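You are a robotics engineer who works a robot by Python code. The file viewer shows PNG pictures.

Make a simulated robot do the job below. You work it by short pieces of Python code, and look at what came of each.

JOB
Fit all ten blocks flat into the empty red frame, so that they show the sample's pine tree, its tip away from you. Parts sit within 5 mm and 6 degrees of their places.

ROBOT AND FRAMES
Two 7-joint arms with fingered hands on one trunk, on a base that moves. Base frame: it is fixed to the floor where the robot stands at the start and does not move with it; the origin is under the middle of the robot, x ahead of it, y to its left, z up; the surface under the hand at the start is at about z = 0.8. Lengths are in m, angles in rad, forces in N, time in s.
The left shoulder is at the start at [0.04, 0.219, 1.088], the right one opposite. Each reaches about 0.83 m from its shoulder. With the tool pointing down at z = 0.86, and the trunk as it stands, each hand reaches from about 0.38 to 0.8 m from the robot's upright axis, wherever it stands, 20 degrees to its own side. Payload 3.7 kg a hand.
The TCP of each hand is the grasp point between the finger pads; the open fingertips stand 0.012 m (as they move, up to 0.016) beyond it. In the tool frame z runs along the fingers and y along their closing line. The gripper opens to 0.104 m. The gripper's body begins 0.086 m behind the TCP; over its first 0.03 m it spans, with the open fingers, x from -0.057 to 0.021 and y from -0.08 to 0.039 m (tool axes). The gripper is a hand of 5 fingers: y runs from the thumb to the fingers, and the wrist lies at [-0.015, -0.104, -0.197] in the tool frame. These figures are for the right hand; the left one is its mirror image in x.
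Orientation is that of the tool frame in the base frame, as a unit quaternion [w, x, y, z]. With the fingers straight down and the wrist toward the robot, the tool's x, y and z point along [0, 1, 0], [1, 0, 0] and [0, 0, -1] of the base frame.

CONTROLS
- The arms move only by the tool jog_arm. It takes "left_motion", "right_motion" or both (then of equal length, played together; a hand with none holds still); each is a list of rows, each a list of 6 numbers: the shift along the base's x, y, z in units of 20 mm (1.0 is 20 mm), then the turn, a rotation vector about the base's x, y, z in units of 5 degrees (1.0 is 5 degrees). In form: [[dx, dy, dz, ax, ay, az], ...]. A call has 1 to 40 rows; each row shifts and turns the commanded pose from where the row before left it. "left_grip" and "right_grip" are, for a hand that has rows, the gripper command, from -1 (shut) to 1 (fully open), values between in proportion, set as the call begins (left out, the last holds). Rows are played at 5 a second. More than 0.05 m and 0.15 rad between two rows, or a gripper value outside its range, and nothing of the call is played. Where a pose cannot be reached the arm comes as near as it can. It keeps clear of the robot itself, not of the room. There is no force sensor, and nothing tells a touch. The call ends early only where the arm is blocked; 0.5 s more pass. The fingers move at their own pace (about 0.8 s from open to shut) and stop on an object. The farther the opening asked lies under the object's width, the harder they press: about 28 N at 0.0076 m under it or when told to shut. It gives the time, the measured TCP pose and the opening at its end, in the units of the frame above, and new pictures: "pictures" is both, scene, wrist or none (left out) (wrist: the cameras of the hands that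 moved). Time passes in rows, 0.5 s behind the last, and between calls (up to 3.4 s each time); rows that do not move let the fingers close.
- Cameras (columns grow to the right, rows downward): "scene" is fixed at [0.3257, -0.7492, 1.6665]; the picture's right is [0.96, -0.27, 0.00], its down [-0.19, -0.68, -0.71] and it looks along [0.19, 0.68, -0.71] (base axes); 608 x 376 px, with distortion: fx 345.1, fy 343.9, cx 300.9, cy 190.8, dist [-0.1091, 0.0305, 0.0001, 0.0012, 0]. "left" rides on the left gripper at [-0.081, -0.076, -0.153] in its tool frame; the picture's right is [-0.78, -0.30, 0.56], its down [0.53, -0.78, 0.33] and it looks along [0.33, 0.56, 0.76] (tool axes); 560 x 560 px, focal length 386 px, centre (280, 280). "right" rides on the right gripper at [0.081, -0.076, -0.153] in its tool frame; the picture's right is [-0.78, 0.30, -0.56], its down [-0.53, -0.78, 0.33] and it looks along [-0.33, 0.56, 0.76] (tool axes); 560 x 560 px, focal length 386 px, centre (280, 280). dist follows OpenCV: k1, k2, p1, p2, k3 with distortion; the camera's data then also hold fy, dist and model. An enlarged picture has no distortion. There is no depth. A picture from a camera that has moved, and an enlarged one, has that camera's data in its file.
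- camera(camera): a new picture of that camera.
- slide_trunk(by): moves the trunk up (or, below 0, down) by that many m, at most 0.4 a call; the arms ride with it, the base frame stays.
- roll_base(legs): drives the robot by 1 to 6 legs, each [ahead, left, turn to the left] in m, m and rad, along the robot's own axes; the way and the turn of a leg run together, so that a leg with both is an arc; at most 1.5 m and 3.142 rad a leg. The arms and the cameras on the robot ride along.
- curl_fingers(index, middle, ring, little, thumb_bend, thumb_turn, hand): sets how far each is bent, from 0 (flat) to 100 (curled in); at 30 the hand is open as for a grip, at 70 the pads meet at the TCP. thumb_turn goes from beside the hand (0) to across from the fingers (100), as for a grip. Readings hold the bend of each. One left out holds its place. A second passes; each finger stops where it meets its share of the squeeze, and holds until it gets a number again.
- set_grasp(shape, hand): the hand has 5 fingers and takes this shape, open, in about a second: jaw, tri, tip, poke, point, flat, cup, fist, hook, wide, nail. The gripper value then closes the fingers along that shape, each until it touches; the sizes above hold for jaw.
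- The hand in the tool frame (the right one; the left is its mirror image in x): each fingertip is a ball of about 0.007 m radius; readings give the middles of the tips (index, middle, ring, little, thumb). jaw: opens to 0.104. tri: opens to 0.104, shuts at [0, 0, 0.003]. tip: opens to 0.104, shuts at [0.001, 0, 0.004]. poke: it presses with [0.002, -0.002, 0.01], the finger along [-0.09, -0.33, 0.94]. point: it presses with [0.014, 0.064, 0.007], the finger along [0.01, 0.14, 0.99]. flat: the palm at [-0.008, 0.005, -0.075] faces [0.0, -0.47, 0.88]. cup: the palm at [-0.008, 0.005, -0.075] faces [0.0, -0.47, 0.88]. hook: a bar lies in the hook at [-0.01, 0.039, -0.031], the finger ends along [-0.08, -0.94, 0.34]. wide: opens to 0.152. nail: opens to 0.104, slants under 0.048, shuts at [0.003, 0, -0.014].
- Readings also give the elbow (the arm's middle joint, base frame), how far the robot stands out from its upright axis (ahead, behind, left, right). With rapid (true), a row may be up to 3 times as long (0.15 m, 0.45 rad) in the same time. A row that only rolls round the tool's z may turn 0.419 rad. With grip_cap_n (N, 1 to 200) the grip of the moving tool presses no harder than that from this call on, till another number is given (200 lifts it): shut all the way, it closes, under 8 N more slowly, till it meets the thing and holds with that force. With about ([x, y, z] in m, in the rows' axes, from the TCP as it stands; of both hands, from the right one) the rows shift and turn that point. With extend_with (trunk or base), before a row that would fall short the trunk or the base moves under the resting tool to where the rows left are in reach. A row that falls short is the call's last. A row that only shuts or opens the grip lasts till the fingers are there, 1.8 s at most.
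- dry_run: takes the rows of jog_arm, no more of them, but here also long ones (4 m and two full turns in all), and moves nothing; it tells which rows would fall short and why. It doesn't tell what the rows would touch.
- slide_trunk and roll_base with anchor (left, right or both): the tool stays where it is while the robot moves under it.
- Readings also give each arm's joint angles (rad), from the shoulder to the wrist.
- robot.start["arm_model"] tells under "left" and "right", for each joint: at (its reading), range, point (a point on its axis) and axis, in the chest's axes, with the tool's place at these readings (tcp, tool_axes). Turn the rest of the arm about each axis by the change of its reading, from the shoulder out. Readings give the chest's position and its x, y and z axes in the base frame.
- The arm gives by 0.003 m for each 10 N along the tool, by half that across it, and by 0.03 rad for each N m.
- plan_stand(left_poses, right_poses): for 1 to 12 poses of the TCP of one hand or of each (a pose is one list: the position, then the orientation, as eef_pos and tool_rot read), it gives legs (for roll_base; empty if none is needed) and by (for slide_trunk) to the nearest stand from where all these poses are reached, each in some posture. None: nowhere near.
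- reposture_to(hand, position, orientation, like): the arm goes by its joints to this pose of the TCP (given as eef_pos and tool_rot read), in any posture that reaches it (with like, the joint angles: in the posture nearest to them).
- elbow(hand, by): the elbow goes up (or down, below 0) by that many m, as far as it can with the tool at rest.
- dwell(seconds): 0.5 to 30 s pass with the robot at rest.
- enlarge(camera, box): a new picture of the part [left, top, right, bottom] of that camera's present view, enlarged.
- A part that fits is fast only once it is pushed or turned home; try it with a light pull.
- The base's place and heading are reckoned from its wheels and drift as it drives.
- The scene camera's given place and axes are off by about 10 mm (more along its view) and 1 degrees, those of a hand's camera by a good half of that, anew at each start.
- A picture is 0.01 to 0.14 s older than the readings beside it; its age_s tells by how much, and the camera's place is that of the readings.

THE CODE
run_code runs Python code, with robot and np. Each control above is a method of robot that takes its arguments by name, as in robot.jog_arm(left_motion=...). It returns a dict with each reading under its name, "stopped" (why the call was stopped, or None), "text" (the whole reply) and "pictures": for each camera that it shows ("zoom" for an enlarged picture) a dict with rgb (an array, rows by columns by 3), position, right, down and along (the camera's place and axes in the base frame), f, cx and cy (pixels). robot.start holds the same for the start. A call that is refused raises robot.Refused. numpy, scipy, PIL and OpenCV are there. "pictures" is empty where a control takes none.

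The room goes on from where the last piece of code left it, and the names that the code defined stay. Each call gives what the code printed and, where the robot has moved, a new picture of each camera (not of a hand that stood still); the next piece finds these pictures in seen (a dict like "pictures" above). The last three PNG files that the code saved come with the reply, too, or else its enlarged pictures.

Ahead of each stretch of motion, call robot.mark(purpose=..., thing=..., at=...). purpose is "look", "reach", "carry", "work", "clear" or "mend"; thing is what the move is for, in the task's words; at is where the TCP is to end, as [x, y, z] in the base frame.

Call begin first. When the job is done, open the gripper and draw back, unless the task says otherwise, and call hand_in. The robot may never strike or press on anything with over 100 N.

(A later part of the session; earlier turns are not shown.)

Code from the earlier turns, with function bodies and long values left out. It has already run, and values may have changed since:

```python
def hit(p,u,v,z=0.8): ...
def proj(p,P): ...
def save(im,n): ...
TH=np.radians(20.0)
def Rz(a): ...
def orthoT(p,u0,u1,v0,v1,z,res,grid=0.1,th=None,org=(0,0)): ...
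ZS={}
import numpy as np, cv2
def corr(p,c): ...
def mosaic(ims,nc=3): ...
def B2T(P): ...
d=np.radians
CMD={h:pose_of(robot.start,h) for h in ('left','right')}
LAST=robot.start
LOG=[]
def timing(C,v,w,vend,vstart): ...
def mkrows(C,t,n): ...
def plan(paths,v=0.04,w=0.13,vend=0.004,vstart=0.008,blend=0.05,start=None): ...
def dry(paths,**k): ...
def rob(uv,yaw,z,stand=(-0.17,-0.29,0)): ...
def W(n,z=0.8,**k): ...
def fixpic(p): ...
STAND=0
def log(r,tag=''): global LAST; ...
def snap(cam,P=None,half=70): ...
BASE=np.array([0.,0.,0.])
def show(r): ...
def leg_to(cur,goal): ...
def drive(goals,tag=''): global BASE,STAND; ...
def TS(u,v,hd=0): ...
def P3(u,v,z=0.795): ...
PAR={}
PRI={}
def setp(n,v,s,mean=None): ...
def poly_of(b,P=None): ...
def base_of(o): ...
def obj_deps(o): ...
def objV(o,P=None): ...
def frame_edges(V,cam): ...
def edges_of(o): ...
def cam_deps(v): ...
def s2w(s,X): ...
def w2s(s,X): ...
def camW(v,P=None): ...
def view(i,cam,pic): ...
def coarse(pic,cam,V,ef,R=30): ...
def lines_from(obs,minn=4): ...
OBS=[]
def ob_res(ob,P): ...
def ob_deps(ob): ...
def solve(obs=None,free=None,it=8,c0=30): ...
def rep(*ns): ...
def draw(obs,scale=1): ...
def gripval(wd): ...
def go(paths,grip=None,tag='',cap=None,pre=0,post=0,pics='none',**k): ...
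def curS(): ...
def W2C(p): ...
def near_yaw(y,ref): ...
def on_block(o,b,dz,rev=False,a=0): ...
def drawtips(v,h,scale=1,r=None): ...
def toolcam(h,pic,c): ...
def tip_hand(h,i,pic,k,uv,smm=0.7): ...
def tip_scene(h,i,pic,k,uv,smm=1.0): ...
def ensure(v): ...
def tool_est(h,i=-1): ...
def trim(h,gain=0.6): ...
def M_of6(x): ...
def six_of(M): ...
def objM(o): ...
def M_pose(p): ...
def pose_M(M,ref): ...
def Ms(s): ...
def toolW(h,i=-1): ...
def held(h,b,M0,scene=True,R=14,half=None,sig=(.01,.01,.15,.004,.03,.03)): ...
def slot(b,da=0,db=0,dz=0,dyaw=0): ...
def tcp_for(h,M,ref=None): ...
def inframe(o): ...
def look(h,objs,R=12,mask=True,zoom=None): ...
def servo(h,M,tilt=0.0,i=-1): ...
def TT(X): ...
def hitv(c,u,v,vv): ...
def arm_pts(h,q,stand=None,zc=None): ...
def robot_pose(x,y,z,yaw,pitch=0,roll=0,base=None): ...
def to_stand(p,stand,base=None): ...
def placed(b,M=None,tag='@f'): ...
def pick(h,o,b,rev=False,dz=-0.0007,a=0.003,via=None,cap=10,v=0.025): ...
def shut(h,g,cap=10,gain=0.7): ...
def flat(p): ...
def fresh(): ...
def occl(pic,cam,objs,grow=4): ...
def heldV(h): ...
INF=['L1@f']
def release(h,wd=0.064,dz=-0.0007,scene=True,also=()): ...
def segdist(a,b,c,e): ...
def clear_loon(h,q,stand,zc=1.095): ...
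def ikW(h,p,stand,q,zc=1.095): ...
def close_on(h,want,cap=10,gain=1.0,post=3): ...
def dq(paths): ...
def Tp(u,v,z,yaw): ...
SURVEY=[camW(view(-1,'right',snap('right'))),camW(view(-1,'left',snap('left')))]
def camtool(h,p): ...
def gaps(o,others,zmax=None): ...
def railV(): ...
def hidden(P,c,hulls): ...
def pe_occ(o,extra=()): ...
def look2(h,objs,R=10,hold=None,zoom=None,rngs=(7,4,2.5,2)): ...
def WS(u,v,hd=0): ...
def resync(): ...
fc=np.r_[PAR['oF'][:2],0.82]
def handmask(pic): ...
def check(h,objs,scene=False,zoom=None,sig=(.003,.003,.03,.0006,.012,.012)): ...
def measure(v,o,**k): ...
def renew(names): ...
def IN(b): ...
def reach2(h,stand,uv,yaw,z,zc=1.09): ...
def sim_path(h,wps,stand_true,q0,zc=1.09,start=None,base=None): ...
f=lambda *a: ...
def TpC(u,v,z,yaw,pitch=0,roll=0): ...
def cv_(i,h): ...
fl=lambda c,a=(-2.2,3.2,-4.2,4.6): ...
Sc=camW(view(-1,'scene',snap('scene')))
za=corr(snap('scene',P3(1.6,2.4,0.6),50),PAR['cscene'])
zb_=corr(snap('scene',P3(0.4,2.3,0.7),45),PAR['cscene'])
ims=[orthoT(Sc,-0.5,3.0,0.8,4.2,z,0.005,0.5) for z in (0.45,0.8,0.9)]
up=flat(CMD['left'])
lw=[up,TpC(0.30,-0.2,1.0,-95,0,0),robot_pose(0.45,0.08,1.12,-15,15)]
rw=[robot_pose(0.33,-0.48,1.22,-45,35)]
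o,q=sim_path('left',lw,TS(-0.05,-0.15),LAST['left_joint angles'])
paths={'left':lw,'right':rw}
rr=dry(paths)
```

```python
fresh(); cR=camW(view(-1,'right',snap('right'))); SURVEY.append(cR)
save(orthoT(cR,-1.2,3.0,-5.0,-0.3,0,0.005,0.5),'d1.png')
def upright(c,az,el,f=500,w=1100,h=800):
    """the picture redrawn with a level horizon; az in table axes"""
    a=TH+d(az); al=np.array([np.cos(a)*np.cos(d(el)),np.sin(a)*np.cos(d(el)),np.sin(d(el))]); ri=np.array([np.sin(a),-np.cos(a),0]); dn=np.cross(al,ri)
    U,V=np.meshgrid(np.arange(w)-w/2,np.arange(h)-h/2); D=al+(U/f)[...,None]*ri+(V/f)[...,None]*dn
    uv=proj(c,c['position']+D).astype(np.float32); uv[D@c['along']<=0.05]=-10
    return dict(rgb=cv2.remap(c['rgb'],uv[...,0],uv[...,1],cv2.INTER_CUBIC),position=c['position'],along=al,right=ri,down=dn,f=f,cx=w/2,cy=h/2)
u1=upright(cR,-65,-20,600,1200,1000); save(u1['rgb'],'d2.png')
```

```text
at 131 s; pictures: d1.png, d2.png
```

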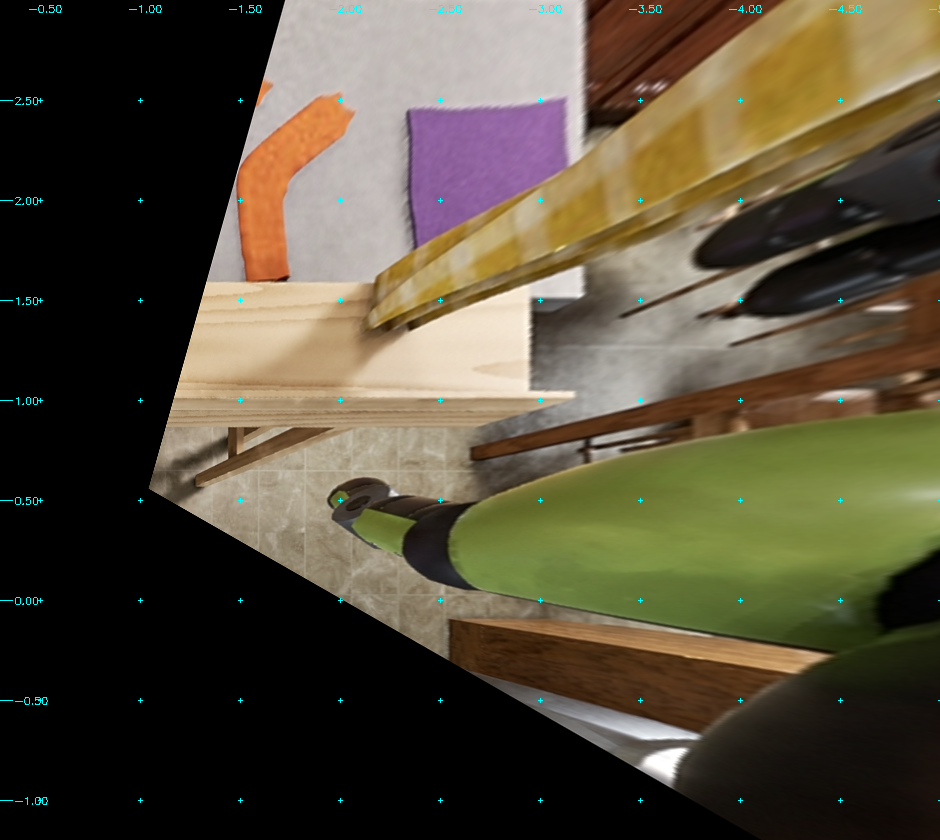

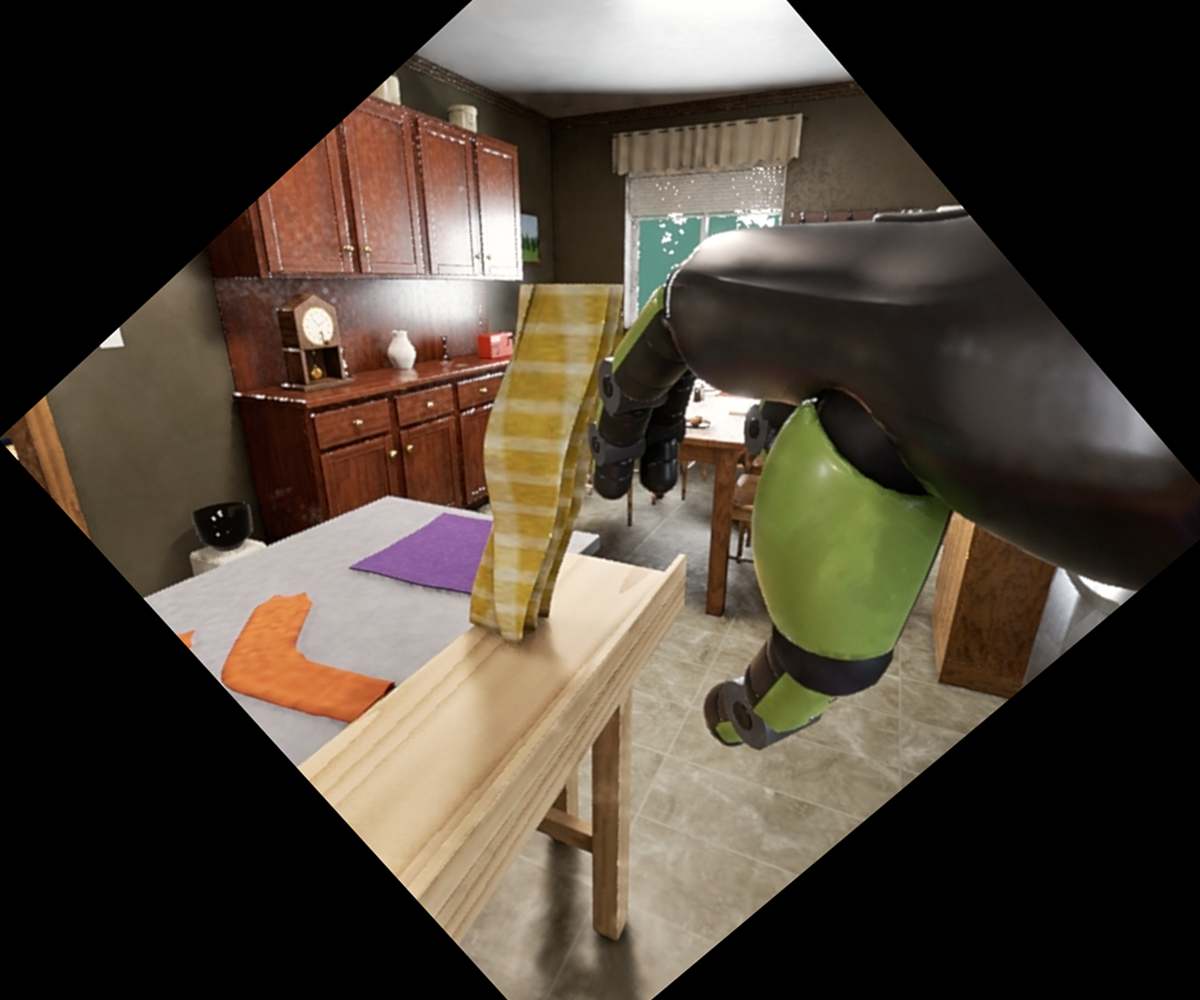

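```python
far=Tp(1.19,0.45,0.82,0)
robot.mark(purpose='reach',thing='trunk strip and two cream blocks at the far edge of the table',at=[float(x) for x in far[:3]])
trim('right')
r=go({'right':[robot_pose(0.42,-0.25,1.15,0,15)]},tag='travel pose'); print(r['stands out'])
def here():
    p=B2T(s2w(curS(),np.r_[BASE[:2],0])); return np.array([p[0],p[1],np.degrees(BASE[2]+curS()[2]-TH)])
def trip(ws,tag):
    r=drive([WS(*w) for w in ws],tag); print('now at',here().round(3),r['chest axes'][2],r['stands out']); return r
r=trip([(-0.12,-0.65,-75)],'way 1')
def survey(name,box,az=None):
    fresh(); cs=[camW(view(-1,h,snap(h))) for h in ('left','right')]; SURVEY.extend(cs)
    save(np.hstack([orthoT(c,*box,0,0.005,0.25 if box[1]-box[0]<2.1 else 0.5) for c in cs]),name+'a.png')
    az=here()[2] if az is None else az
    save(np.hstack([upright(c,az+o,-30,420,850,850)['rgb'] for c,o in zip(cs,(5,-15))]),name+'b.png'); return cs
cs=survey('e1',(-1.2,1.6,-3.6,-0.6))
```

```text
trim right [-0.9  0.6 -0.1] [0.08 0.13 0.2 ]
travel pose 11 rows
t 133.7 stopped None base [0.0135, -0.1532, 0.365] chest z 1.0875
  left [0.4056 0.0824 1.1214] [ 5.6 14.8  0.4] err mm [0.3 0.2 1.4] deg [-0.33 -0.18  0.42] w 0.0574 elbow [0.064, 0.3069, 1.2722] q [2.4, 0.71, -1.81, 2.08, 1.44, -1.16, 1.21]
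  right [ 0.4948 -0.2342  1.151 ] [20.8 15.  -0.1] err mm [-0.3  2.6  1. ] deg [-0.11  0.02 -0.11] w 0.0686 elbow [0.3356, -0.5646, 1.1868] q [2.26, 1.14, -1.46, 2.15, 1.44, -1.55, 1.01]
[0.513, 0.387, 0.479, 0.566]
goal [ 0.1224 -0.6445 -0.9428]
t 139.8 stopped stopped in leg 1: the robot was blocked (the scanner: something stands in the base's way); the commanded pose is now the measured one base [0.1278, -0.3071, -0.119] chest z 1.0875
  left [ 0.5842 -0.2792  1.1197] [-21.8  14.9   0.1] err mm [ 0.1  1.9 -0.3] deg [ 0.01 -0.05  0.15] w 0.0574 elbow [0.3808, 0.0763, 1.2723] q [2.4, 0.72, -1.8, 2.08, 1.44, -1.15, 1.21]
  right [ 0.5163 -0.604   1.1503] [-6.8 15.1 -0.2] err mm [1.2 1.2 0.3] deg [ 0.05  0.08 -0.17] w 0.0686 elbow [0.2207, -0.8185, 1.1875] q [2.26, 1.14, -1.46, 2.15, 1.44, -1.55, 1.01]
now at [ 6.0000e-03 -3.3700e-01 -2.7799e+01] [0.0008, -0.0007, 1.0] [0.513, 0.387, 0.48, 0.566]
at 140 s; pictures: scene, right, left, e1a.png, e1b.png
```

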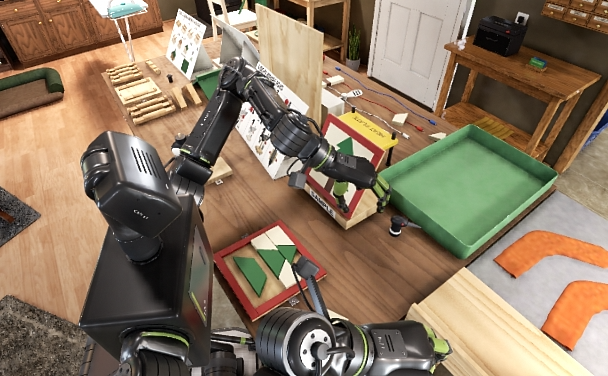

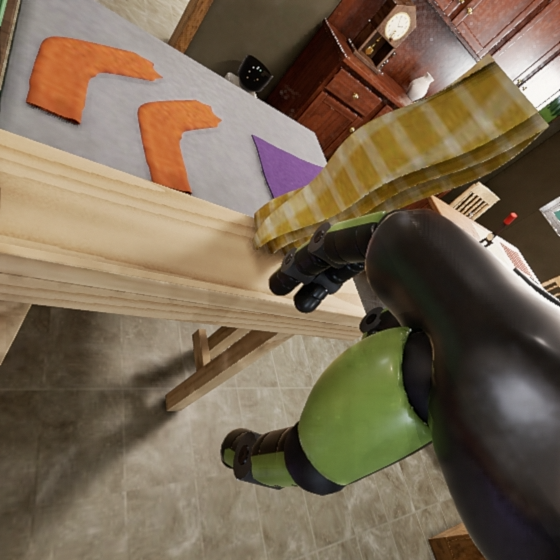

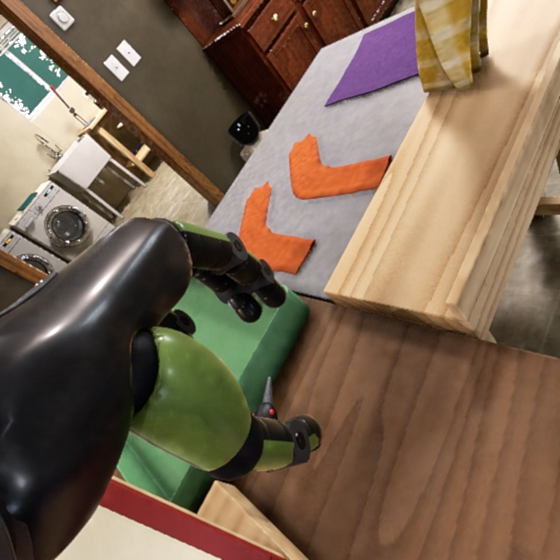

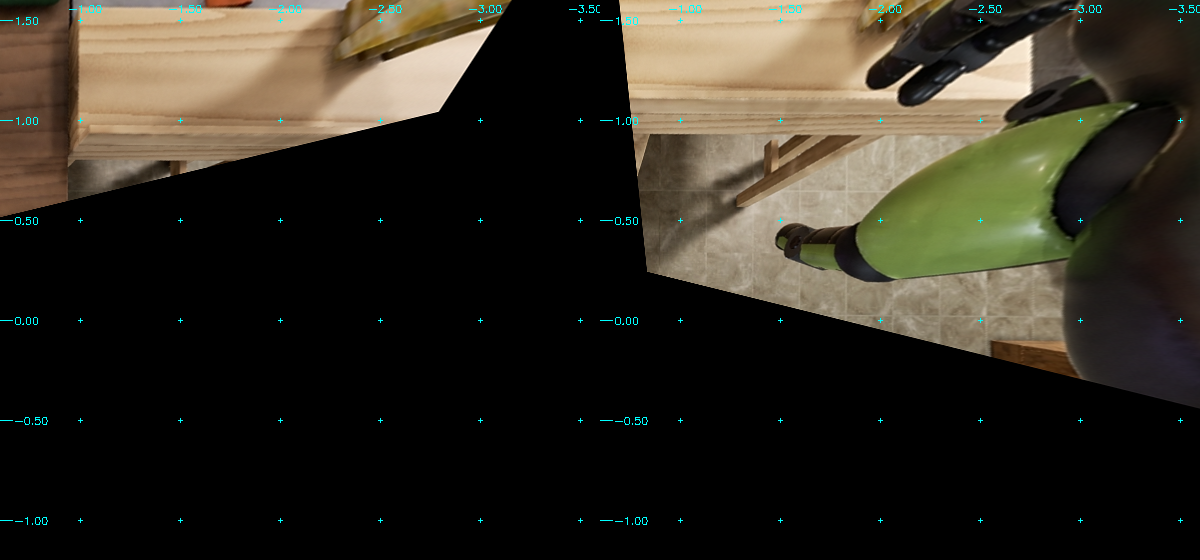

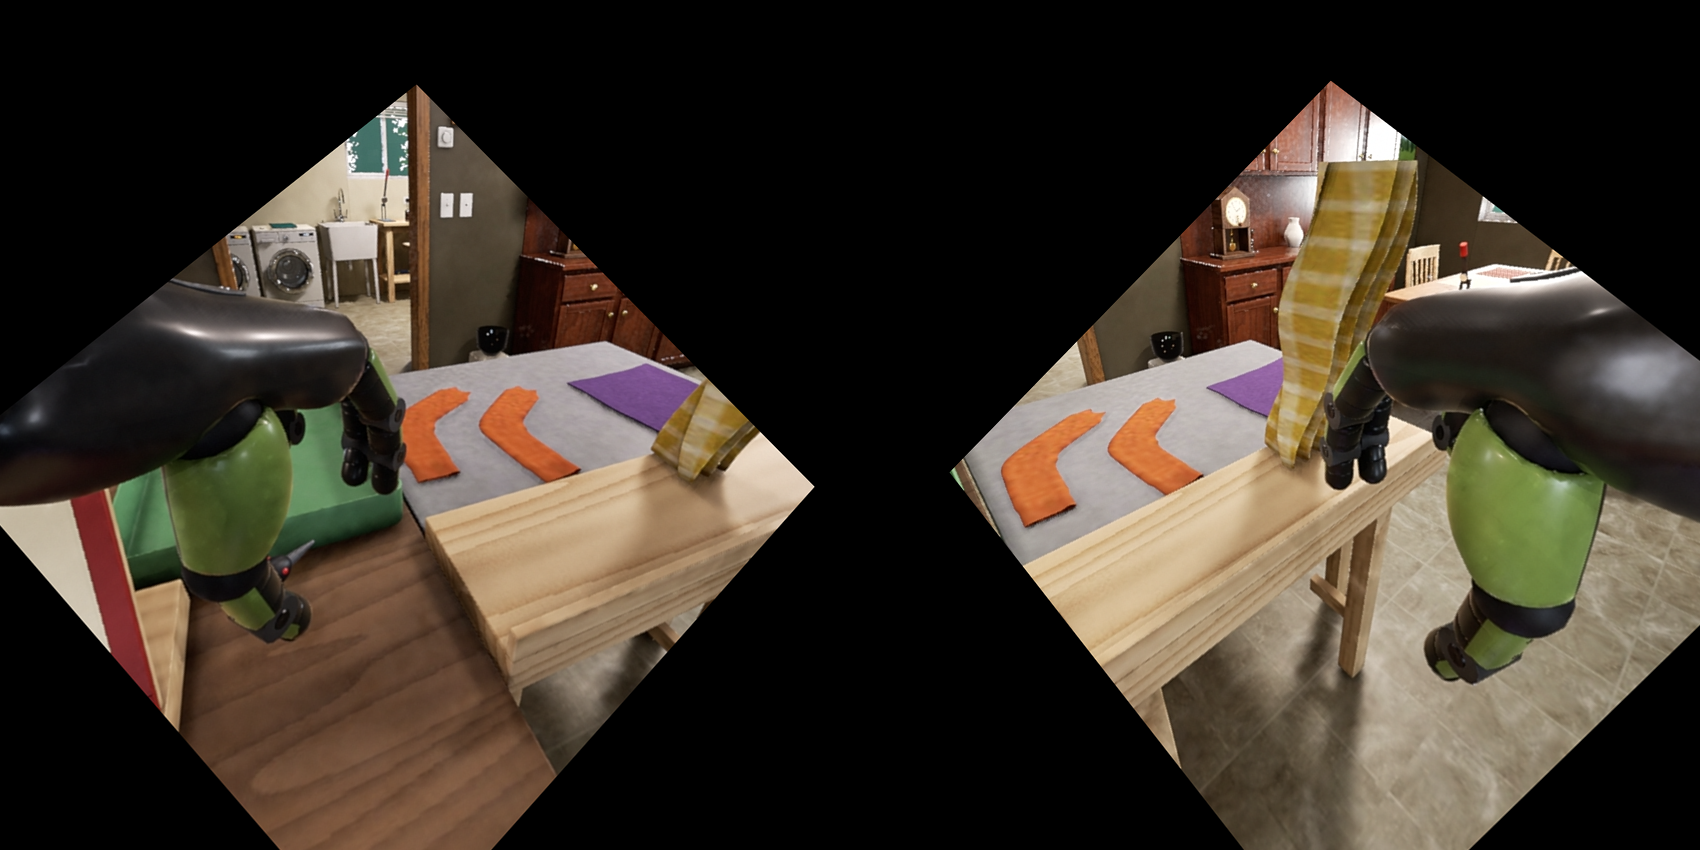

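```python
RECT={'table':(0.135,1.36,-0.63,1.37),'bench':(0.47,0.78,-1.44,-0.63),'grey':(0.72,1.38,-1.61,-0.63),'dining':(-0.1,0.8,-4.0,-2.58),'box':(-0.8,-0.09,-3.2,-2.54),
      'hutch':(2.12,2.7,-4.5,-2.25),'pot':(2.25,2.6,-2.2,-1.8),'wall':(2.6,3,-5,5),'work':(2.15,2.6,-0.4,0.65),'plant':(2.35,2.6,1.6,1.9),'shelf':(2.08,2.6,1.85,3.2)}
def rdist(p,R): return np.hypot(max(R[0]-p[0],0,p[0]-R[1]),max(R[2]-p[1],0,p[1]-R[3]))
def arcs(ws,start=None):
    cur=np.array(here() if start is None else start,float); cur[2]=d(cur[2]); out=[]
    for w in ws:
        g=np.array([w[0],w[1],d(w[2])]); L=leg_to(cur,g); p=cur.copy(); best={}
        assert np.hypot(L[0],L[1])<=1.5,L
        for k in range(60):
            p[:2]+=(Rz(p[2]+L[2]/120)@[L[0]/60,L[1]/60,0])[:2]; p[2]+=L[2]/60
            kn=p[:2]-0.30*np.array([np.cos(p[2]),np.sin(p[2])])
            for n,R in RECT.items(): best[n]=min(best.get(n,9),rdist(p,R)-0.28,rdist(kn,R)-0.13)
        cur=g; print(w,np.round(L,2),{n:round(float(v),2) for n,v in best.items() if v<0.25})
ws=[(-0.17,-0.5,-35),(-0.17,-0.85,-55),(-0.08,-1.4,-65)]
arcs(ws)
r=trip(ws,'way 2')
cs=survey('e2',(-1.0,2.6,-4.0,-1.2))
```

```text
(-0.17, -0.5, -35) [-0.07 -0.23 -0.13] {'table': -0.15}
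(-0.17, -0.85, -55) [ 0.25 -0.25 -0.35] {'table': 0.01}
(-0.08, -1.4, -65) [ 0.52 -0.2  -0.17] {'table': 0.1}
goal [ 0.4283 -1.3304 -0.7683]
t 146.8 stopped None base [0.4344, -1.3172, -0.748] chest z 1.0872
  left [ 0.8158 -1.5686  1.121 ] [-58.3  14.8   0.1] err mm [-2.9 -4.   1. ] deg [-0.44 -0.16  0.09] w 0.0574 elbow [0.8658, -1.1629, 1.2715] q [2.4, 0.72, -1.81, 2.08, 1.44, -1.15, 1.21]
  right [ 0.5696 -1.7877  1.1501] [-43.1  14.9  -0.1] err mm [-2.6 -1.6  0.1] deg [-0.21 -0.13 -0.07] w 0.0686 elbow [0.2029, -1.788, 1.1847] q [2.26, 1.14, -1.46, 2.15, 1.44, -1.55, 1.01]
now at [ -0.07   -1.39  -63.838] [0.0005, -0.0015, 1.0] [0.513, 0.387, 0.48, 0.566]
at 147 s; pictures: scene, right, left, e2a.png, e2b.png
```

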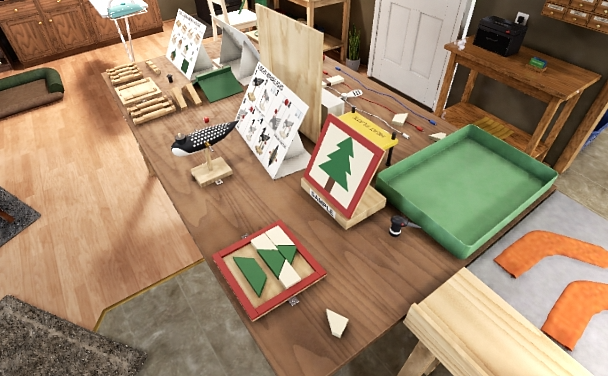

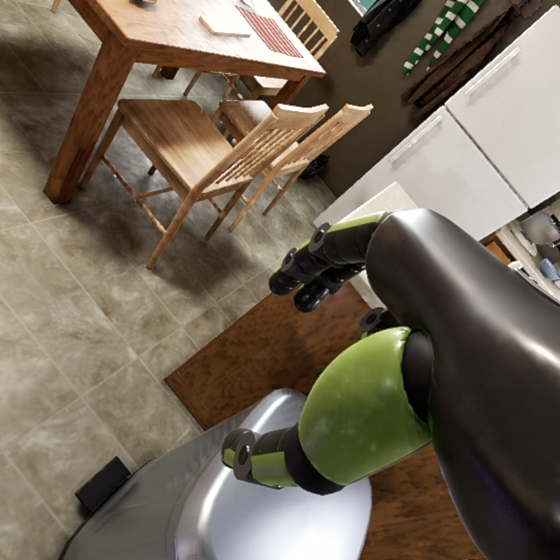

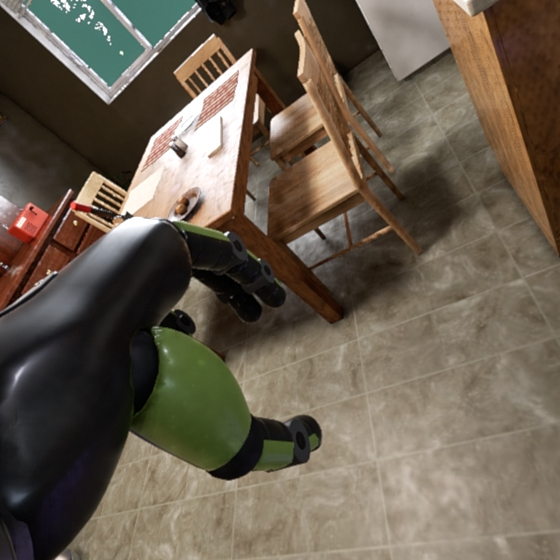

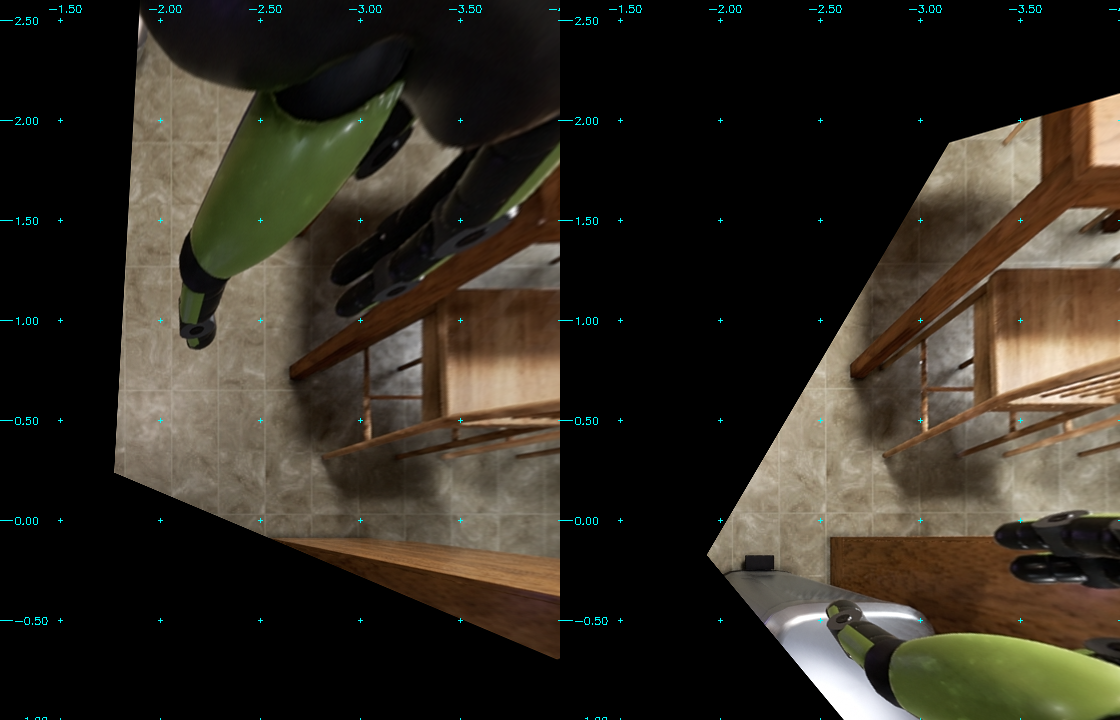

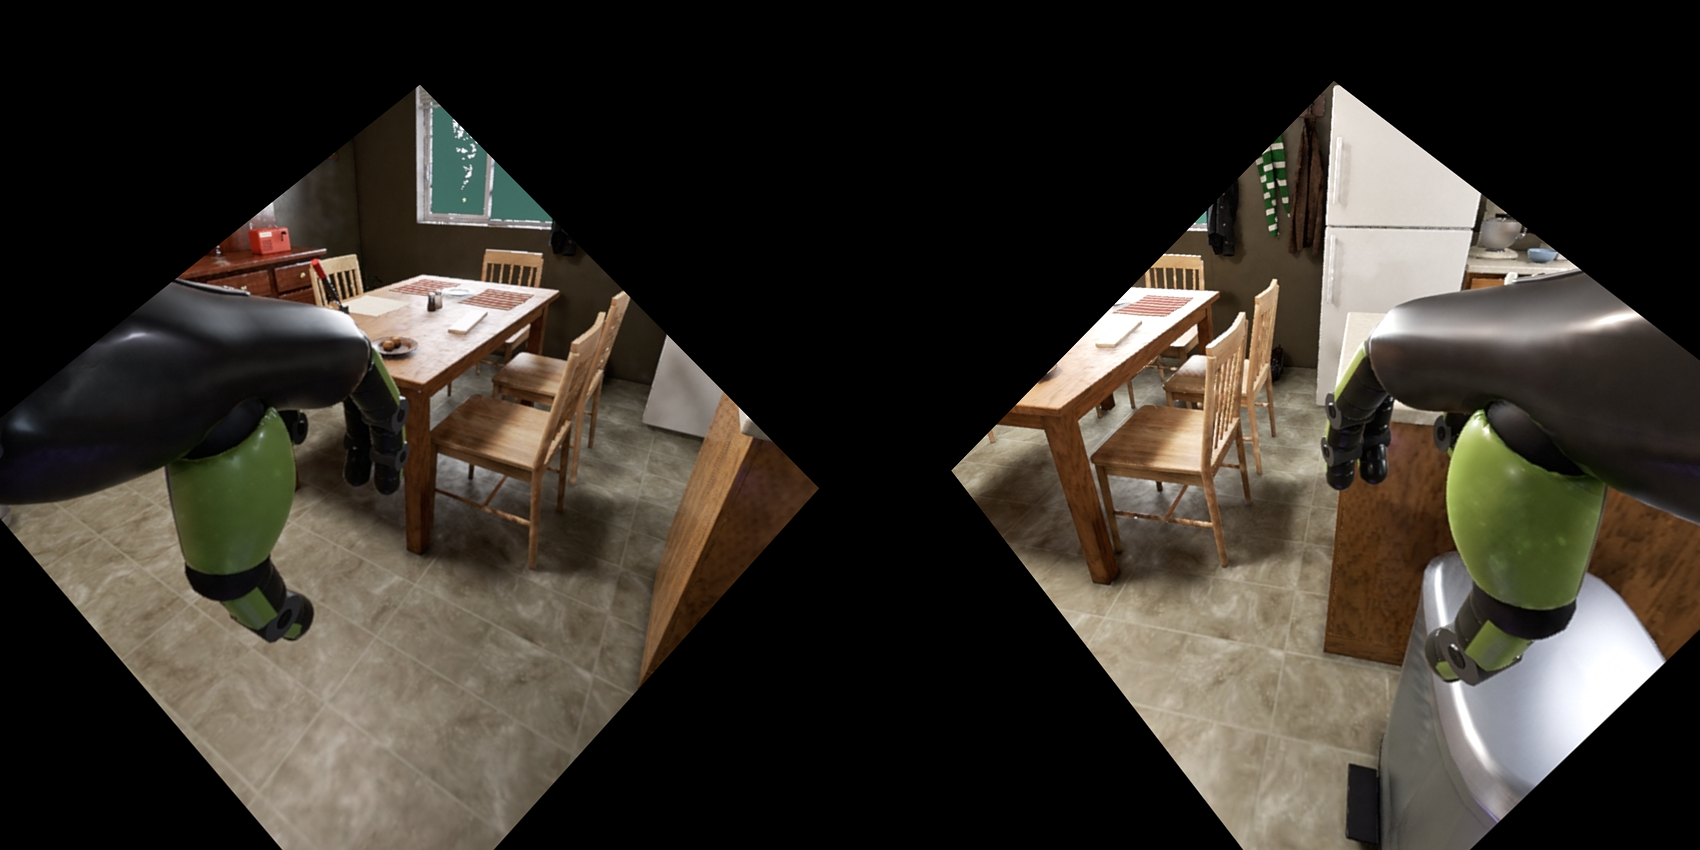

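```python
RECT['dining']=(0.66,1.55,-4.2,-2.6); RECT['bin']=(-0.7,-0.16,-2.45,-1.97); RECT['chair']=(0.25,0.8,-3.8,-2.78)
ws=[(0.2,-1.78,-45),(0.7,-2.07,-8),(1.35,-2.07,15),(1.72,-1.8,55)]
arcs(ws)
```

```text
(0.2, -1.78, -45) [ 0.48 -0.01  0.33] {'bench': 0.15, 'bin': 0.11}
(0.7, -2.07, -8) [ 0.59 -0.04  0.65] {'bench': 0.16, 'grey': 0.17, 'dining': 0.25, 'bin': 0.13}
(1.35, -2.07, 15) [ 0.65 -0.04  0.4 ] {'grey': 0.18, 'dining': 0.22}
(1.72, -1.8, 55) [0.47 0.01 0.7 ] {'grey': 0.11, 'pot': 0.25}
at 147 s; pictures: none, as the robot has not moved
```

```python
ws=[(0.2,-1.78,-45),(0.7,-2.07,-8),(1.25,-2.1,10),(1.65,-1.98,70)]
arcs(ws)
r=trip(ws,'way 3')
cs=survey('e3',(0.8,3.2,-2.2,1.6))
```

```text
(0.2, -1.78, -45) [ 0.48 -0.01  0.33] {'bench': 0.15, 'bin': 0.11}
(0.7, -2.07, -8) [ 0.59 -0.04  0.65] {'bench': 0.16, 'grey': 0.17, 'dining': 0.25, 'bin': 0.13}
(1.25, -2.1, 10) [ 0.55 -0.04  0.31] {'grey': 0.18, 'dining': 0.21}
(1.65, -1.98, 70) [ 0.4  -0.17  1.05] {'grey': 0.18, 'dining': 0.17}
goal [ 2.2513 -1.2525  1.5879]
t 159.2 stopped None base [2.2328, -1.2241, 1.598] chest z 1.087
  left [ 2.1351 -0.7721  1.1206] [76.5 14.9  0.3] err mm [-5.5  4.3  0.6] deg [-0.03 -0.11  0.26] w 0.0574 elbow [1.8106, -1.0222, 1.2725] q [2.4, 0.72, -1.81, 2.08, 1.44, -1.15, 1.21]
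  right [ 2.4655 -0.7923  1.1492] [91.6 14.9 -0.1] err mm [-5.8  5.2 -0.8] deg [ 0.07 -0.05 -0.1 ] w 0.0686 elbow [2.7255, -1.0531, 1.187] q [2.26, 1.14, -1.46, 2.15, 1.44, -1.55, 1.01]
now at [ 1.643 -1.947 70.578] [0.0008, 0.0015, 1.0] [0.513, 0.387, 0.48, 0.566]
at 159 s; pictures: scene, right, left, e3a.png, e3b.png
```

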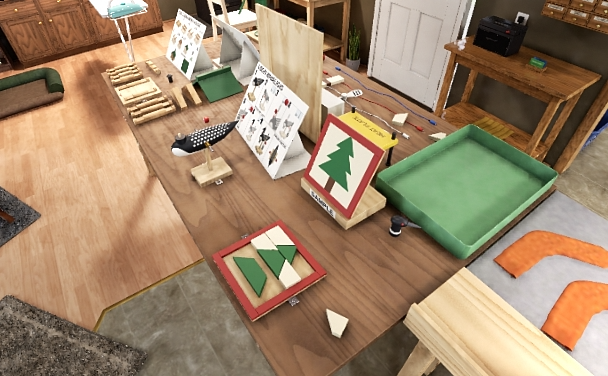

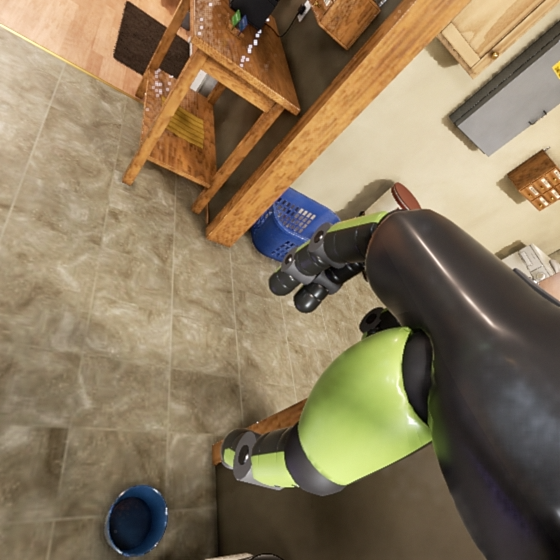

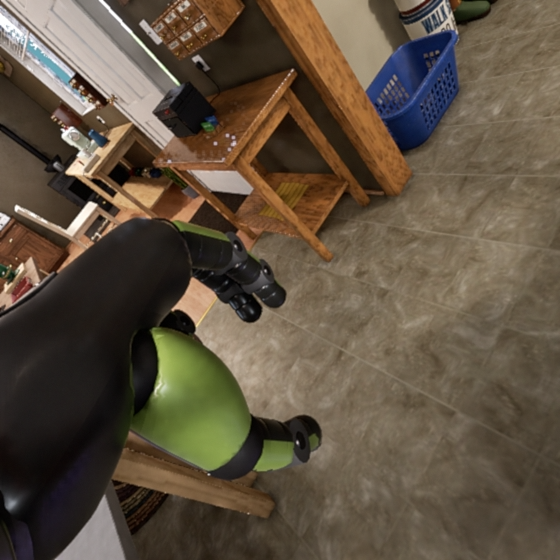

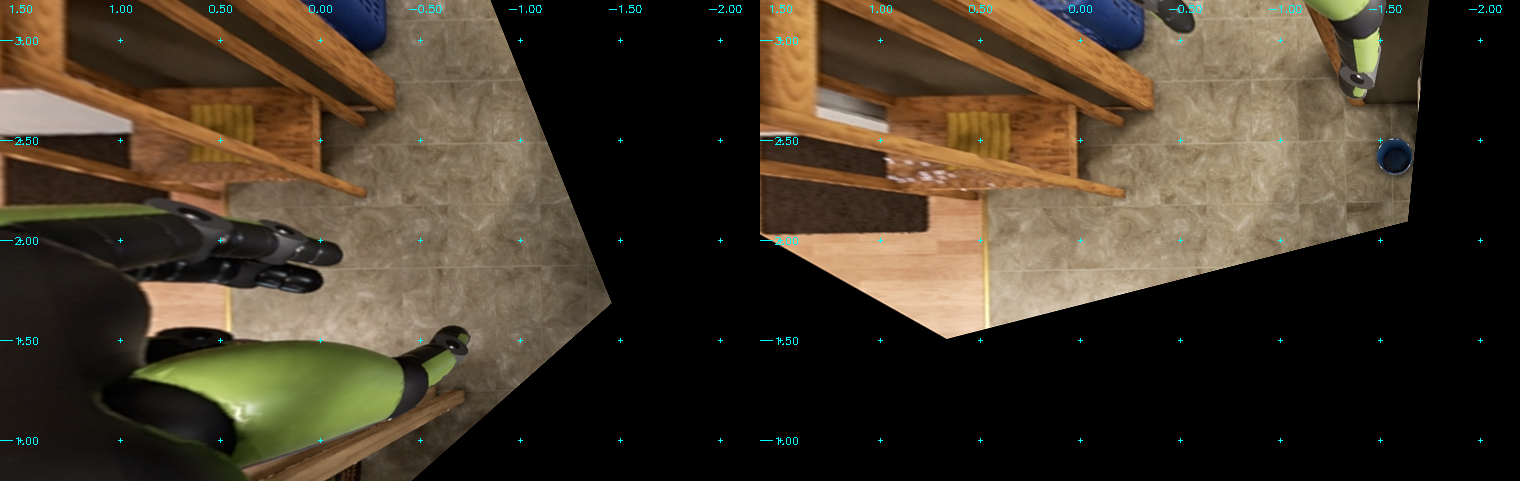

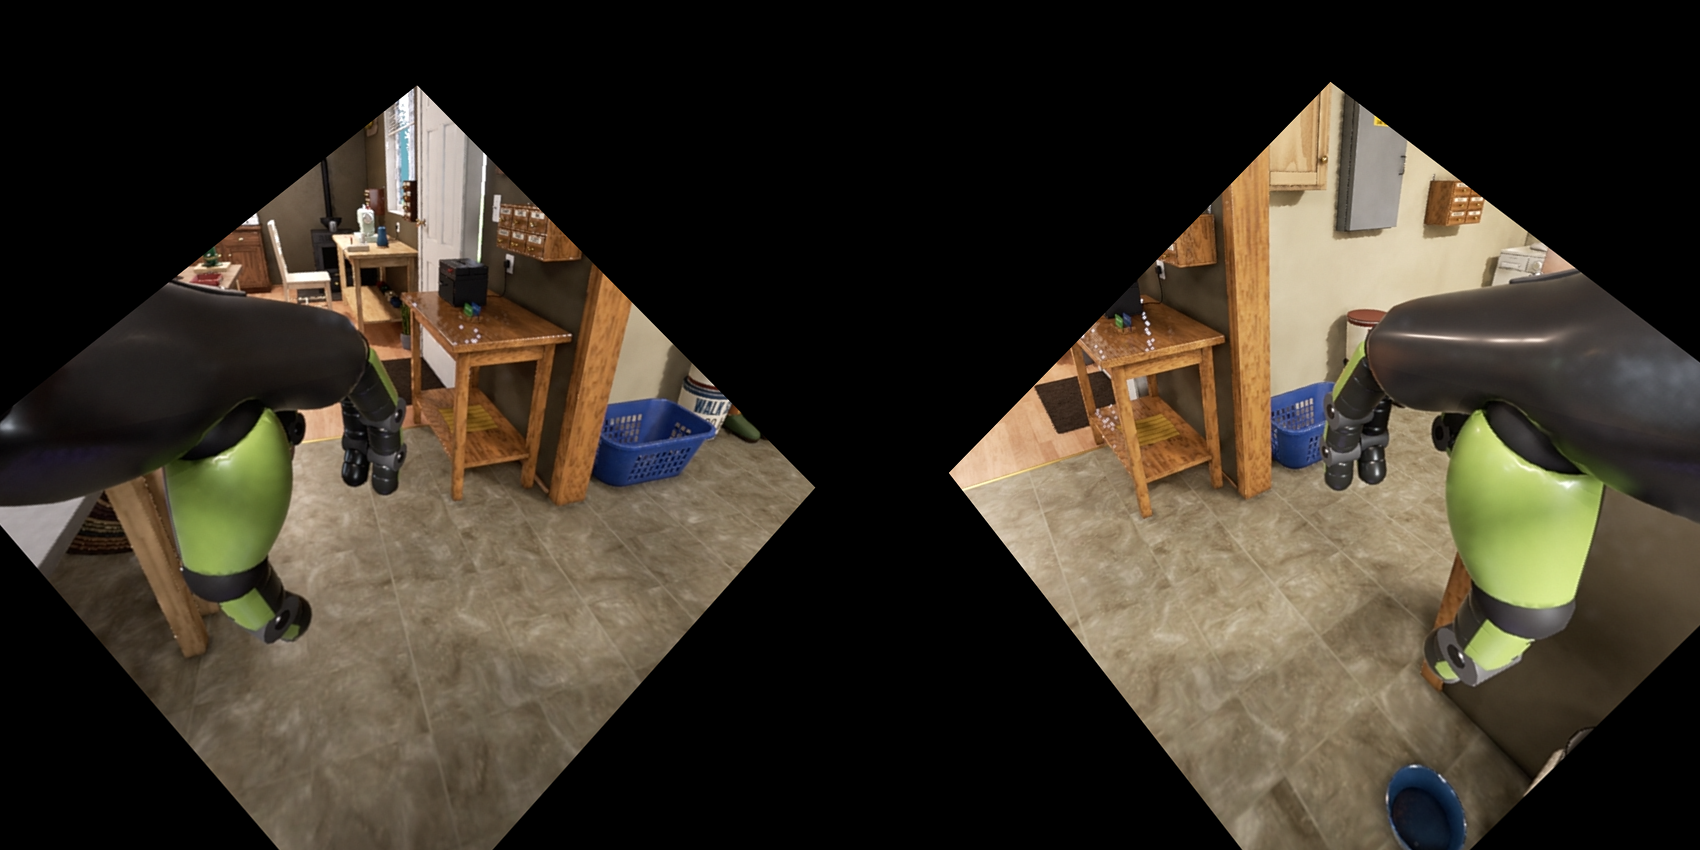

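```python
Sc=camW(view(-1,'scene',snap('scene')))
renew(['L1','L2','T','R2','G2'])
ob=look2('scene',['F']+INF,R=2,zoom=(fc,42),rngs=(3,2.5,2)); solve(it=4,c0=6)
for k in INF: inframe(k)
c8=corr(ZS['c8'],PAR['cscene']); s9=corr(ZS['s9'],PAR['cscene']); zt=PAR['zt'][0]+0.017
tipL3,obt,sq=[hit(c8,u,v,zt) for u,v in [(853-608,956-756),(903-608,936-756),(936-608,934-756)]]
print('L3',TT(tipL3),TT(obt),TT(sq))
e=(sq-obt); e/=np.linalg.norm(e); upv=np.array([e[1],-e[0],0]); org=sq+upv*0.0246
setp('oL3',[org[0],org[1],np.arctan2(upv[1],upv[0])],[.1,.1,.3])
A,B,Cc=[hit(s9,u,v,zt) for u,v in [(1550-1216,921-756),(1573-1216,938-756),(1500-1216,962-756)]]
print('S',TT(A),TT(B),TT(Cc))
e=(B-Cc); e/=np.linalg.norm(e); upv=np.array([-e[1],e[0],0]); org=(A+B)/2-e*0.0985
PAR['dS'][:]=0.197; PRI['dS'][0][:]=0.197; PRI['dS'][1][:]=0.0005
setp('oS',[org[0],org[1],np.arctan2(upv[1],upv[0])],[.1,.1,.3])
ob+=[measure(view(0,'scene',ZS['c8']),'L3',R=4,rngs=(4,3,2)),measure(view(0,'scene',ZS['s9']),'S',R=4,rngs=(4,3,2))]
solve(it=4,c0=6,free=lambda n:n in('oL3','oS'))
for b in ('L3','R1','S'): print(b,B2T(PAR['o'+b])[:2].round(4),np.degrees(PAR['o'+b][2]-TH).round(1))
save(mosaic(draw(ob)),'c1.png')
print('door foot',TT(hit(Sc,368,76,0)).round(3),TT(hit(Sc,432,110,0)).round(3),'post',TT(hit(Sc,560,172,0)).round(3))
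RECT['bowl']=(2.28,2.52,-1.68,-1.44); RECT['work']=(2.15,2.6,-0.3,0.62); RECT['doormat']=(2.0,2.6,0.72,1.6)
ws=[(1.8,-1.45,90),(1.77,-0.7,135)]; arcs(ws)
r=trip(ws,'way 4')
```

```text
scene 71 F shift [0. 0.] lines 11 inl 0.98
scene 71 L1@f2 shift [1. 0.] lines 4 inl 1.00
scene 71 L2@f2 shift [0. 0.] lines 5 inl 0.99
scene 71 T@f2 shift [2. 0.] lines 4 inl 0.96
scene 71 R2@f2 shift [0. 0.] lines 5 inl 1.00
scene 71 G2@f2 shift [1. 1.] lines 5 inl 0.98
scene 71 G3@f shift [0. 1.] lines 6 inl 1.00
solve: res 1440 median 0.49 >4: 0.03
L1@f2 off centred place: da 1.9 db 0.6 dz 0.0 mm, yaw 0.05, tilt 0.00 0.00
L2@f2 off centred place: da 0.1 db -0.7 dz 0.0 mm, yaw 0.52, tilt 0.00 0.00
T@f2 off centred place: da 3.1 db -0.3 dz 0.0 mm, yaw 0.64, tilt 0.00 0.00
R2@f2 off centred place: da 0.3 db -1.3 dz 0.0 mm, yaw -0.87, tilt 0.00 0.00
G2@f2 off centred place: da -1.5 db 1.1 dz 0.0 mm, yaw 0.37, tilt 0.00 0.00
G3@f off centred place: da -24.3 db -0.7 dz 0.0 mm, yaw -0.02, tilt 0.00 0.00
L3 [ 1.16236933 -0.14999297  0.81897234] [ 1.21293044 -0.15516452  0.81897234] [ 1.23498606 -0.16810568  0.81897234]
S [1.22053998 0.49966961 0.81897234] [1.2155883  0.46031553 0.81897234] [1.13133882 0.46421662 0.81897234]
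scene 0 L3 shift [-4.  1.] lines 2 inl 0.56
scene 0 S shift [-4. -1.] lines 4 inl 0.96
solve: res 12 median 0.24 >4: 0.08
L3 [ 1.2228 -0.1888] -116.4
R1 [1.1332 0.003 ] -62.0
S [1.1171 0.4893] 85.9
door foot [2.576 1.573 0.   ] [2.588 0.734 0.   ] post [ 2.716 -0.412  0.   ]
(1.8, -1.45, 90) [ 0.52 -0.07  0.34] {'grey': 0.09, 'dining': 0.25, 'pot': 0.23, 'bowl': 0.2}
(1.77, -0.7, 135) [ 0.72 -0.27  0.79] {'table': 0.14, 'grey': 0.11, 'bowl': 0.18}
goal [ 1.905  -0.0144  2.7224]
t 166.4 stopped None base [1.8875, -0.0406, 2.769] chest z 1.0875
  left [1.4371 0.0458 1.1216] [143.3  15.    0.2] err mm [-2.2 -2.9  1.6] deg [-0.34  0.01  0.18] w 0.0574 elbow [1.5384, -0.3507, 1.2739] q [2.4, 0.72, -1.8, 2.08, 1.44, -1.15, 1.21]
  right [1.5846 0.341  1.1495] [ 1.585e+02  1.510e+01 -1.000e-01] err mm [-2.7 -4.1 -0.5] deg [-0.17  0.07 -0.11] w 0.0686 elbow [1.9234, 0.4803, 1.1865] q [2.26, 1.14, -1.46, 2.15, 1.44, -1.55, 1.01]
now at [  1.744  -0.718 137.671] [0.0001, 0.0003, 1.0] [0.511, 0.387, 0.481, 0.566]
at 166 s; pictures: scene, right, left, c1.png
```

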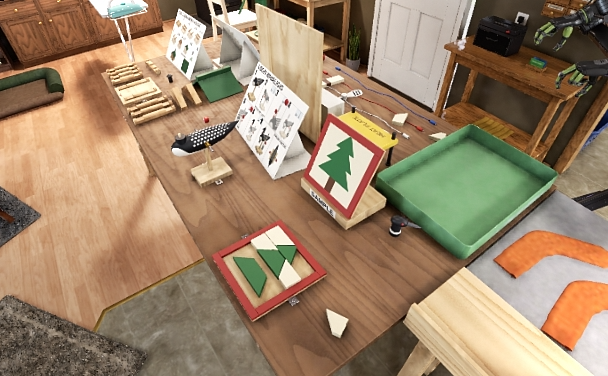

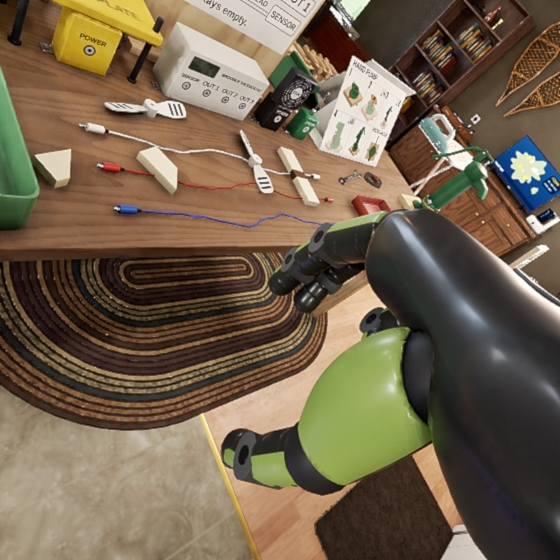

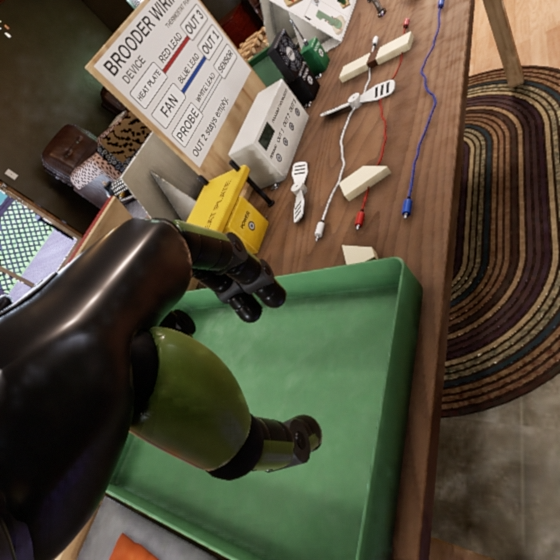

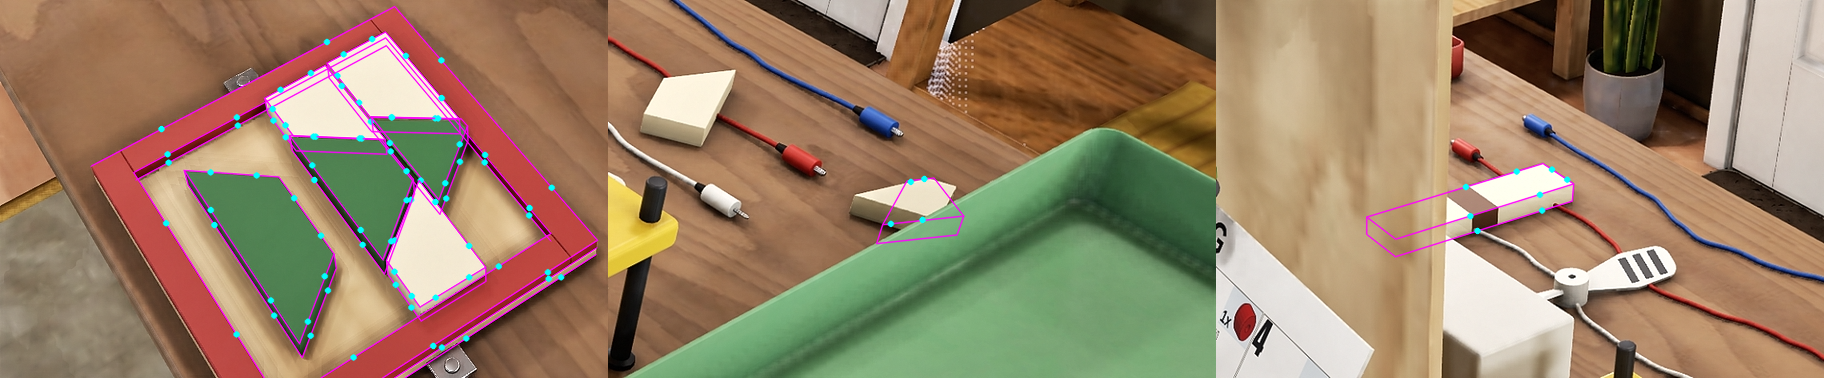

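```python
OBS[:]=[o for o in OBS if not ('v' in o and o['o']=='L3')]
fresh(); PRI['s%d'%STAND]=PRI.get('s%d'%STAND) or None
PRI.pop('s%d'%STAND) if PRI['s%d'%STAND] is None else None
curS(); PRI['s%d'%STAND][1][:]=[.2,.2,.1]
Rp=snap('right')
zr=fixpic(robot.enlarge(camera='right',box=[0,70,200,270])['pictures']['zoom']); zs=fixpic(robot.enlarge(camera='right',box=[220,100,380,260])['pictures']['zoom'])
cr=camW(view(-1,'right',Rp))
save(np.hstack([zr['rgb'],zs['rgb']]),'c1.png')
save(orthoT(cr,0.8,1.45,-0.4,0.9,0.819,0.001,0.1),'c2.png')
save(np.hstack([orthoT(c,0.6,2.4,-0.8,1.8,0,0.003,0.2) for c in (cr,camW(view(-1,'left',snap('left'))))]),'c3.png')
```

```text
at 166 s; pictures: c1.png, c2.png, c3.png
```

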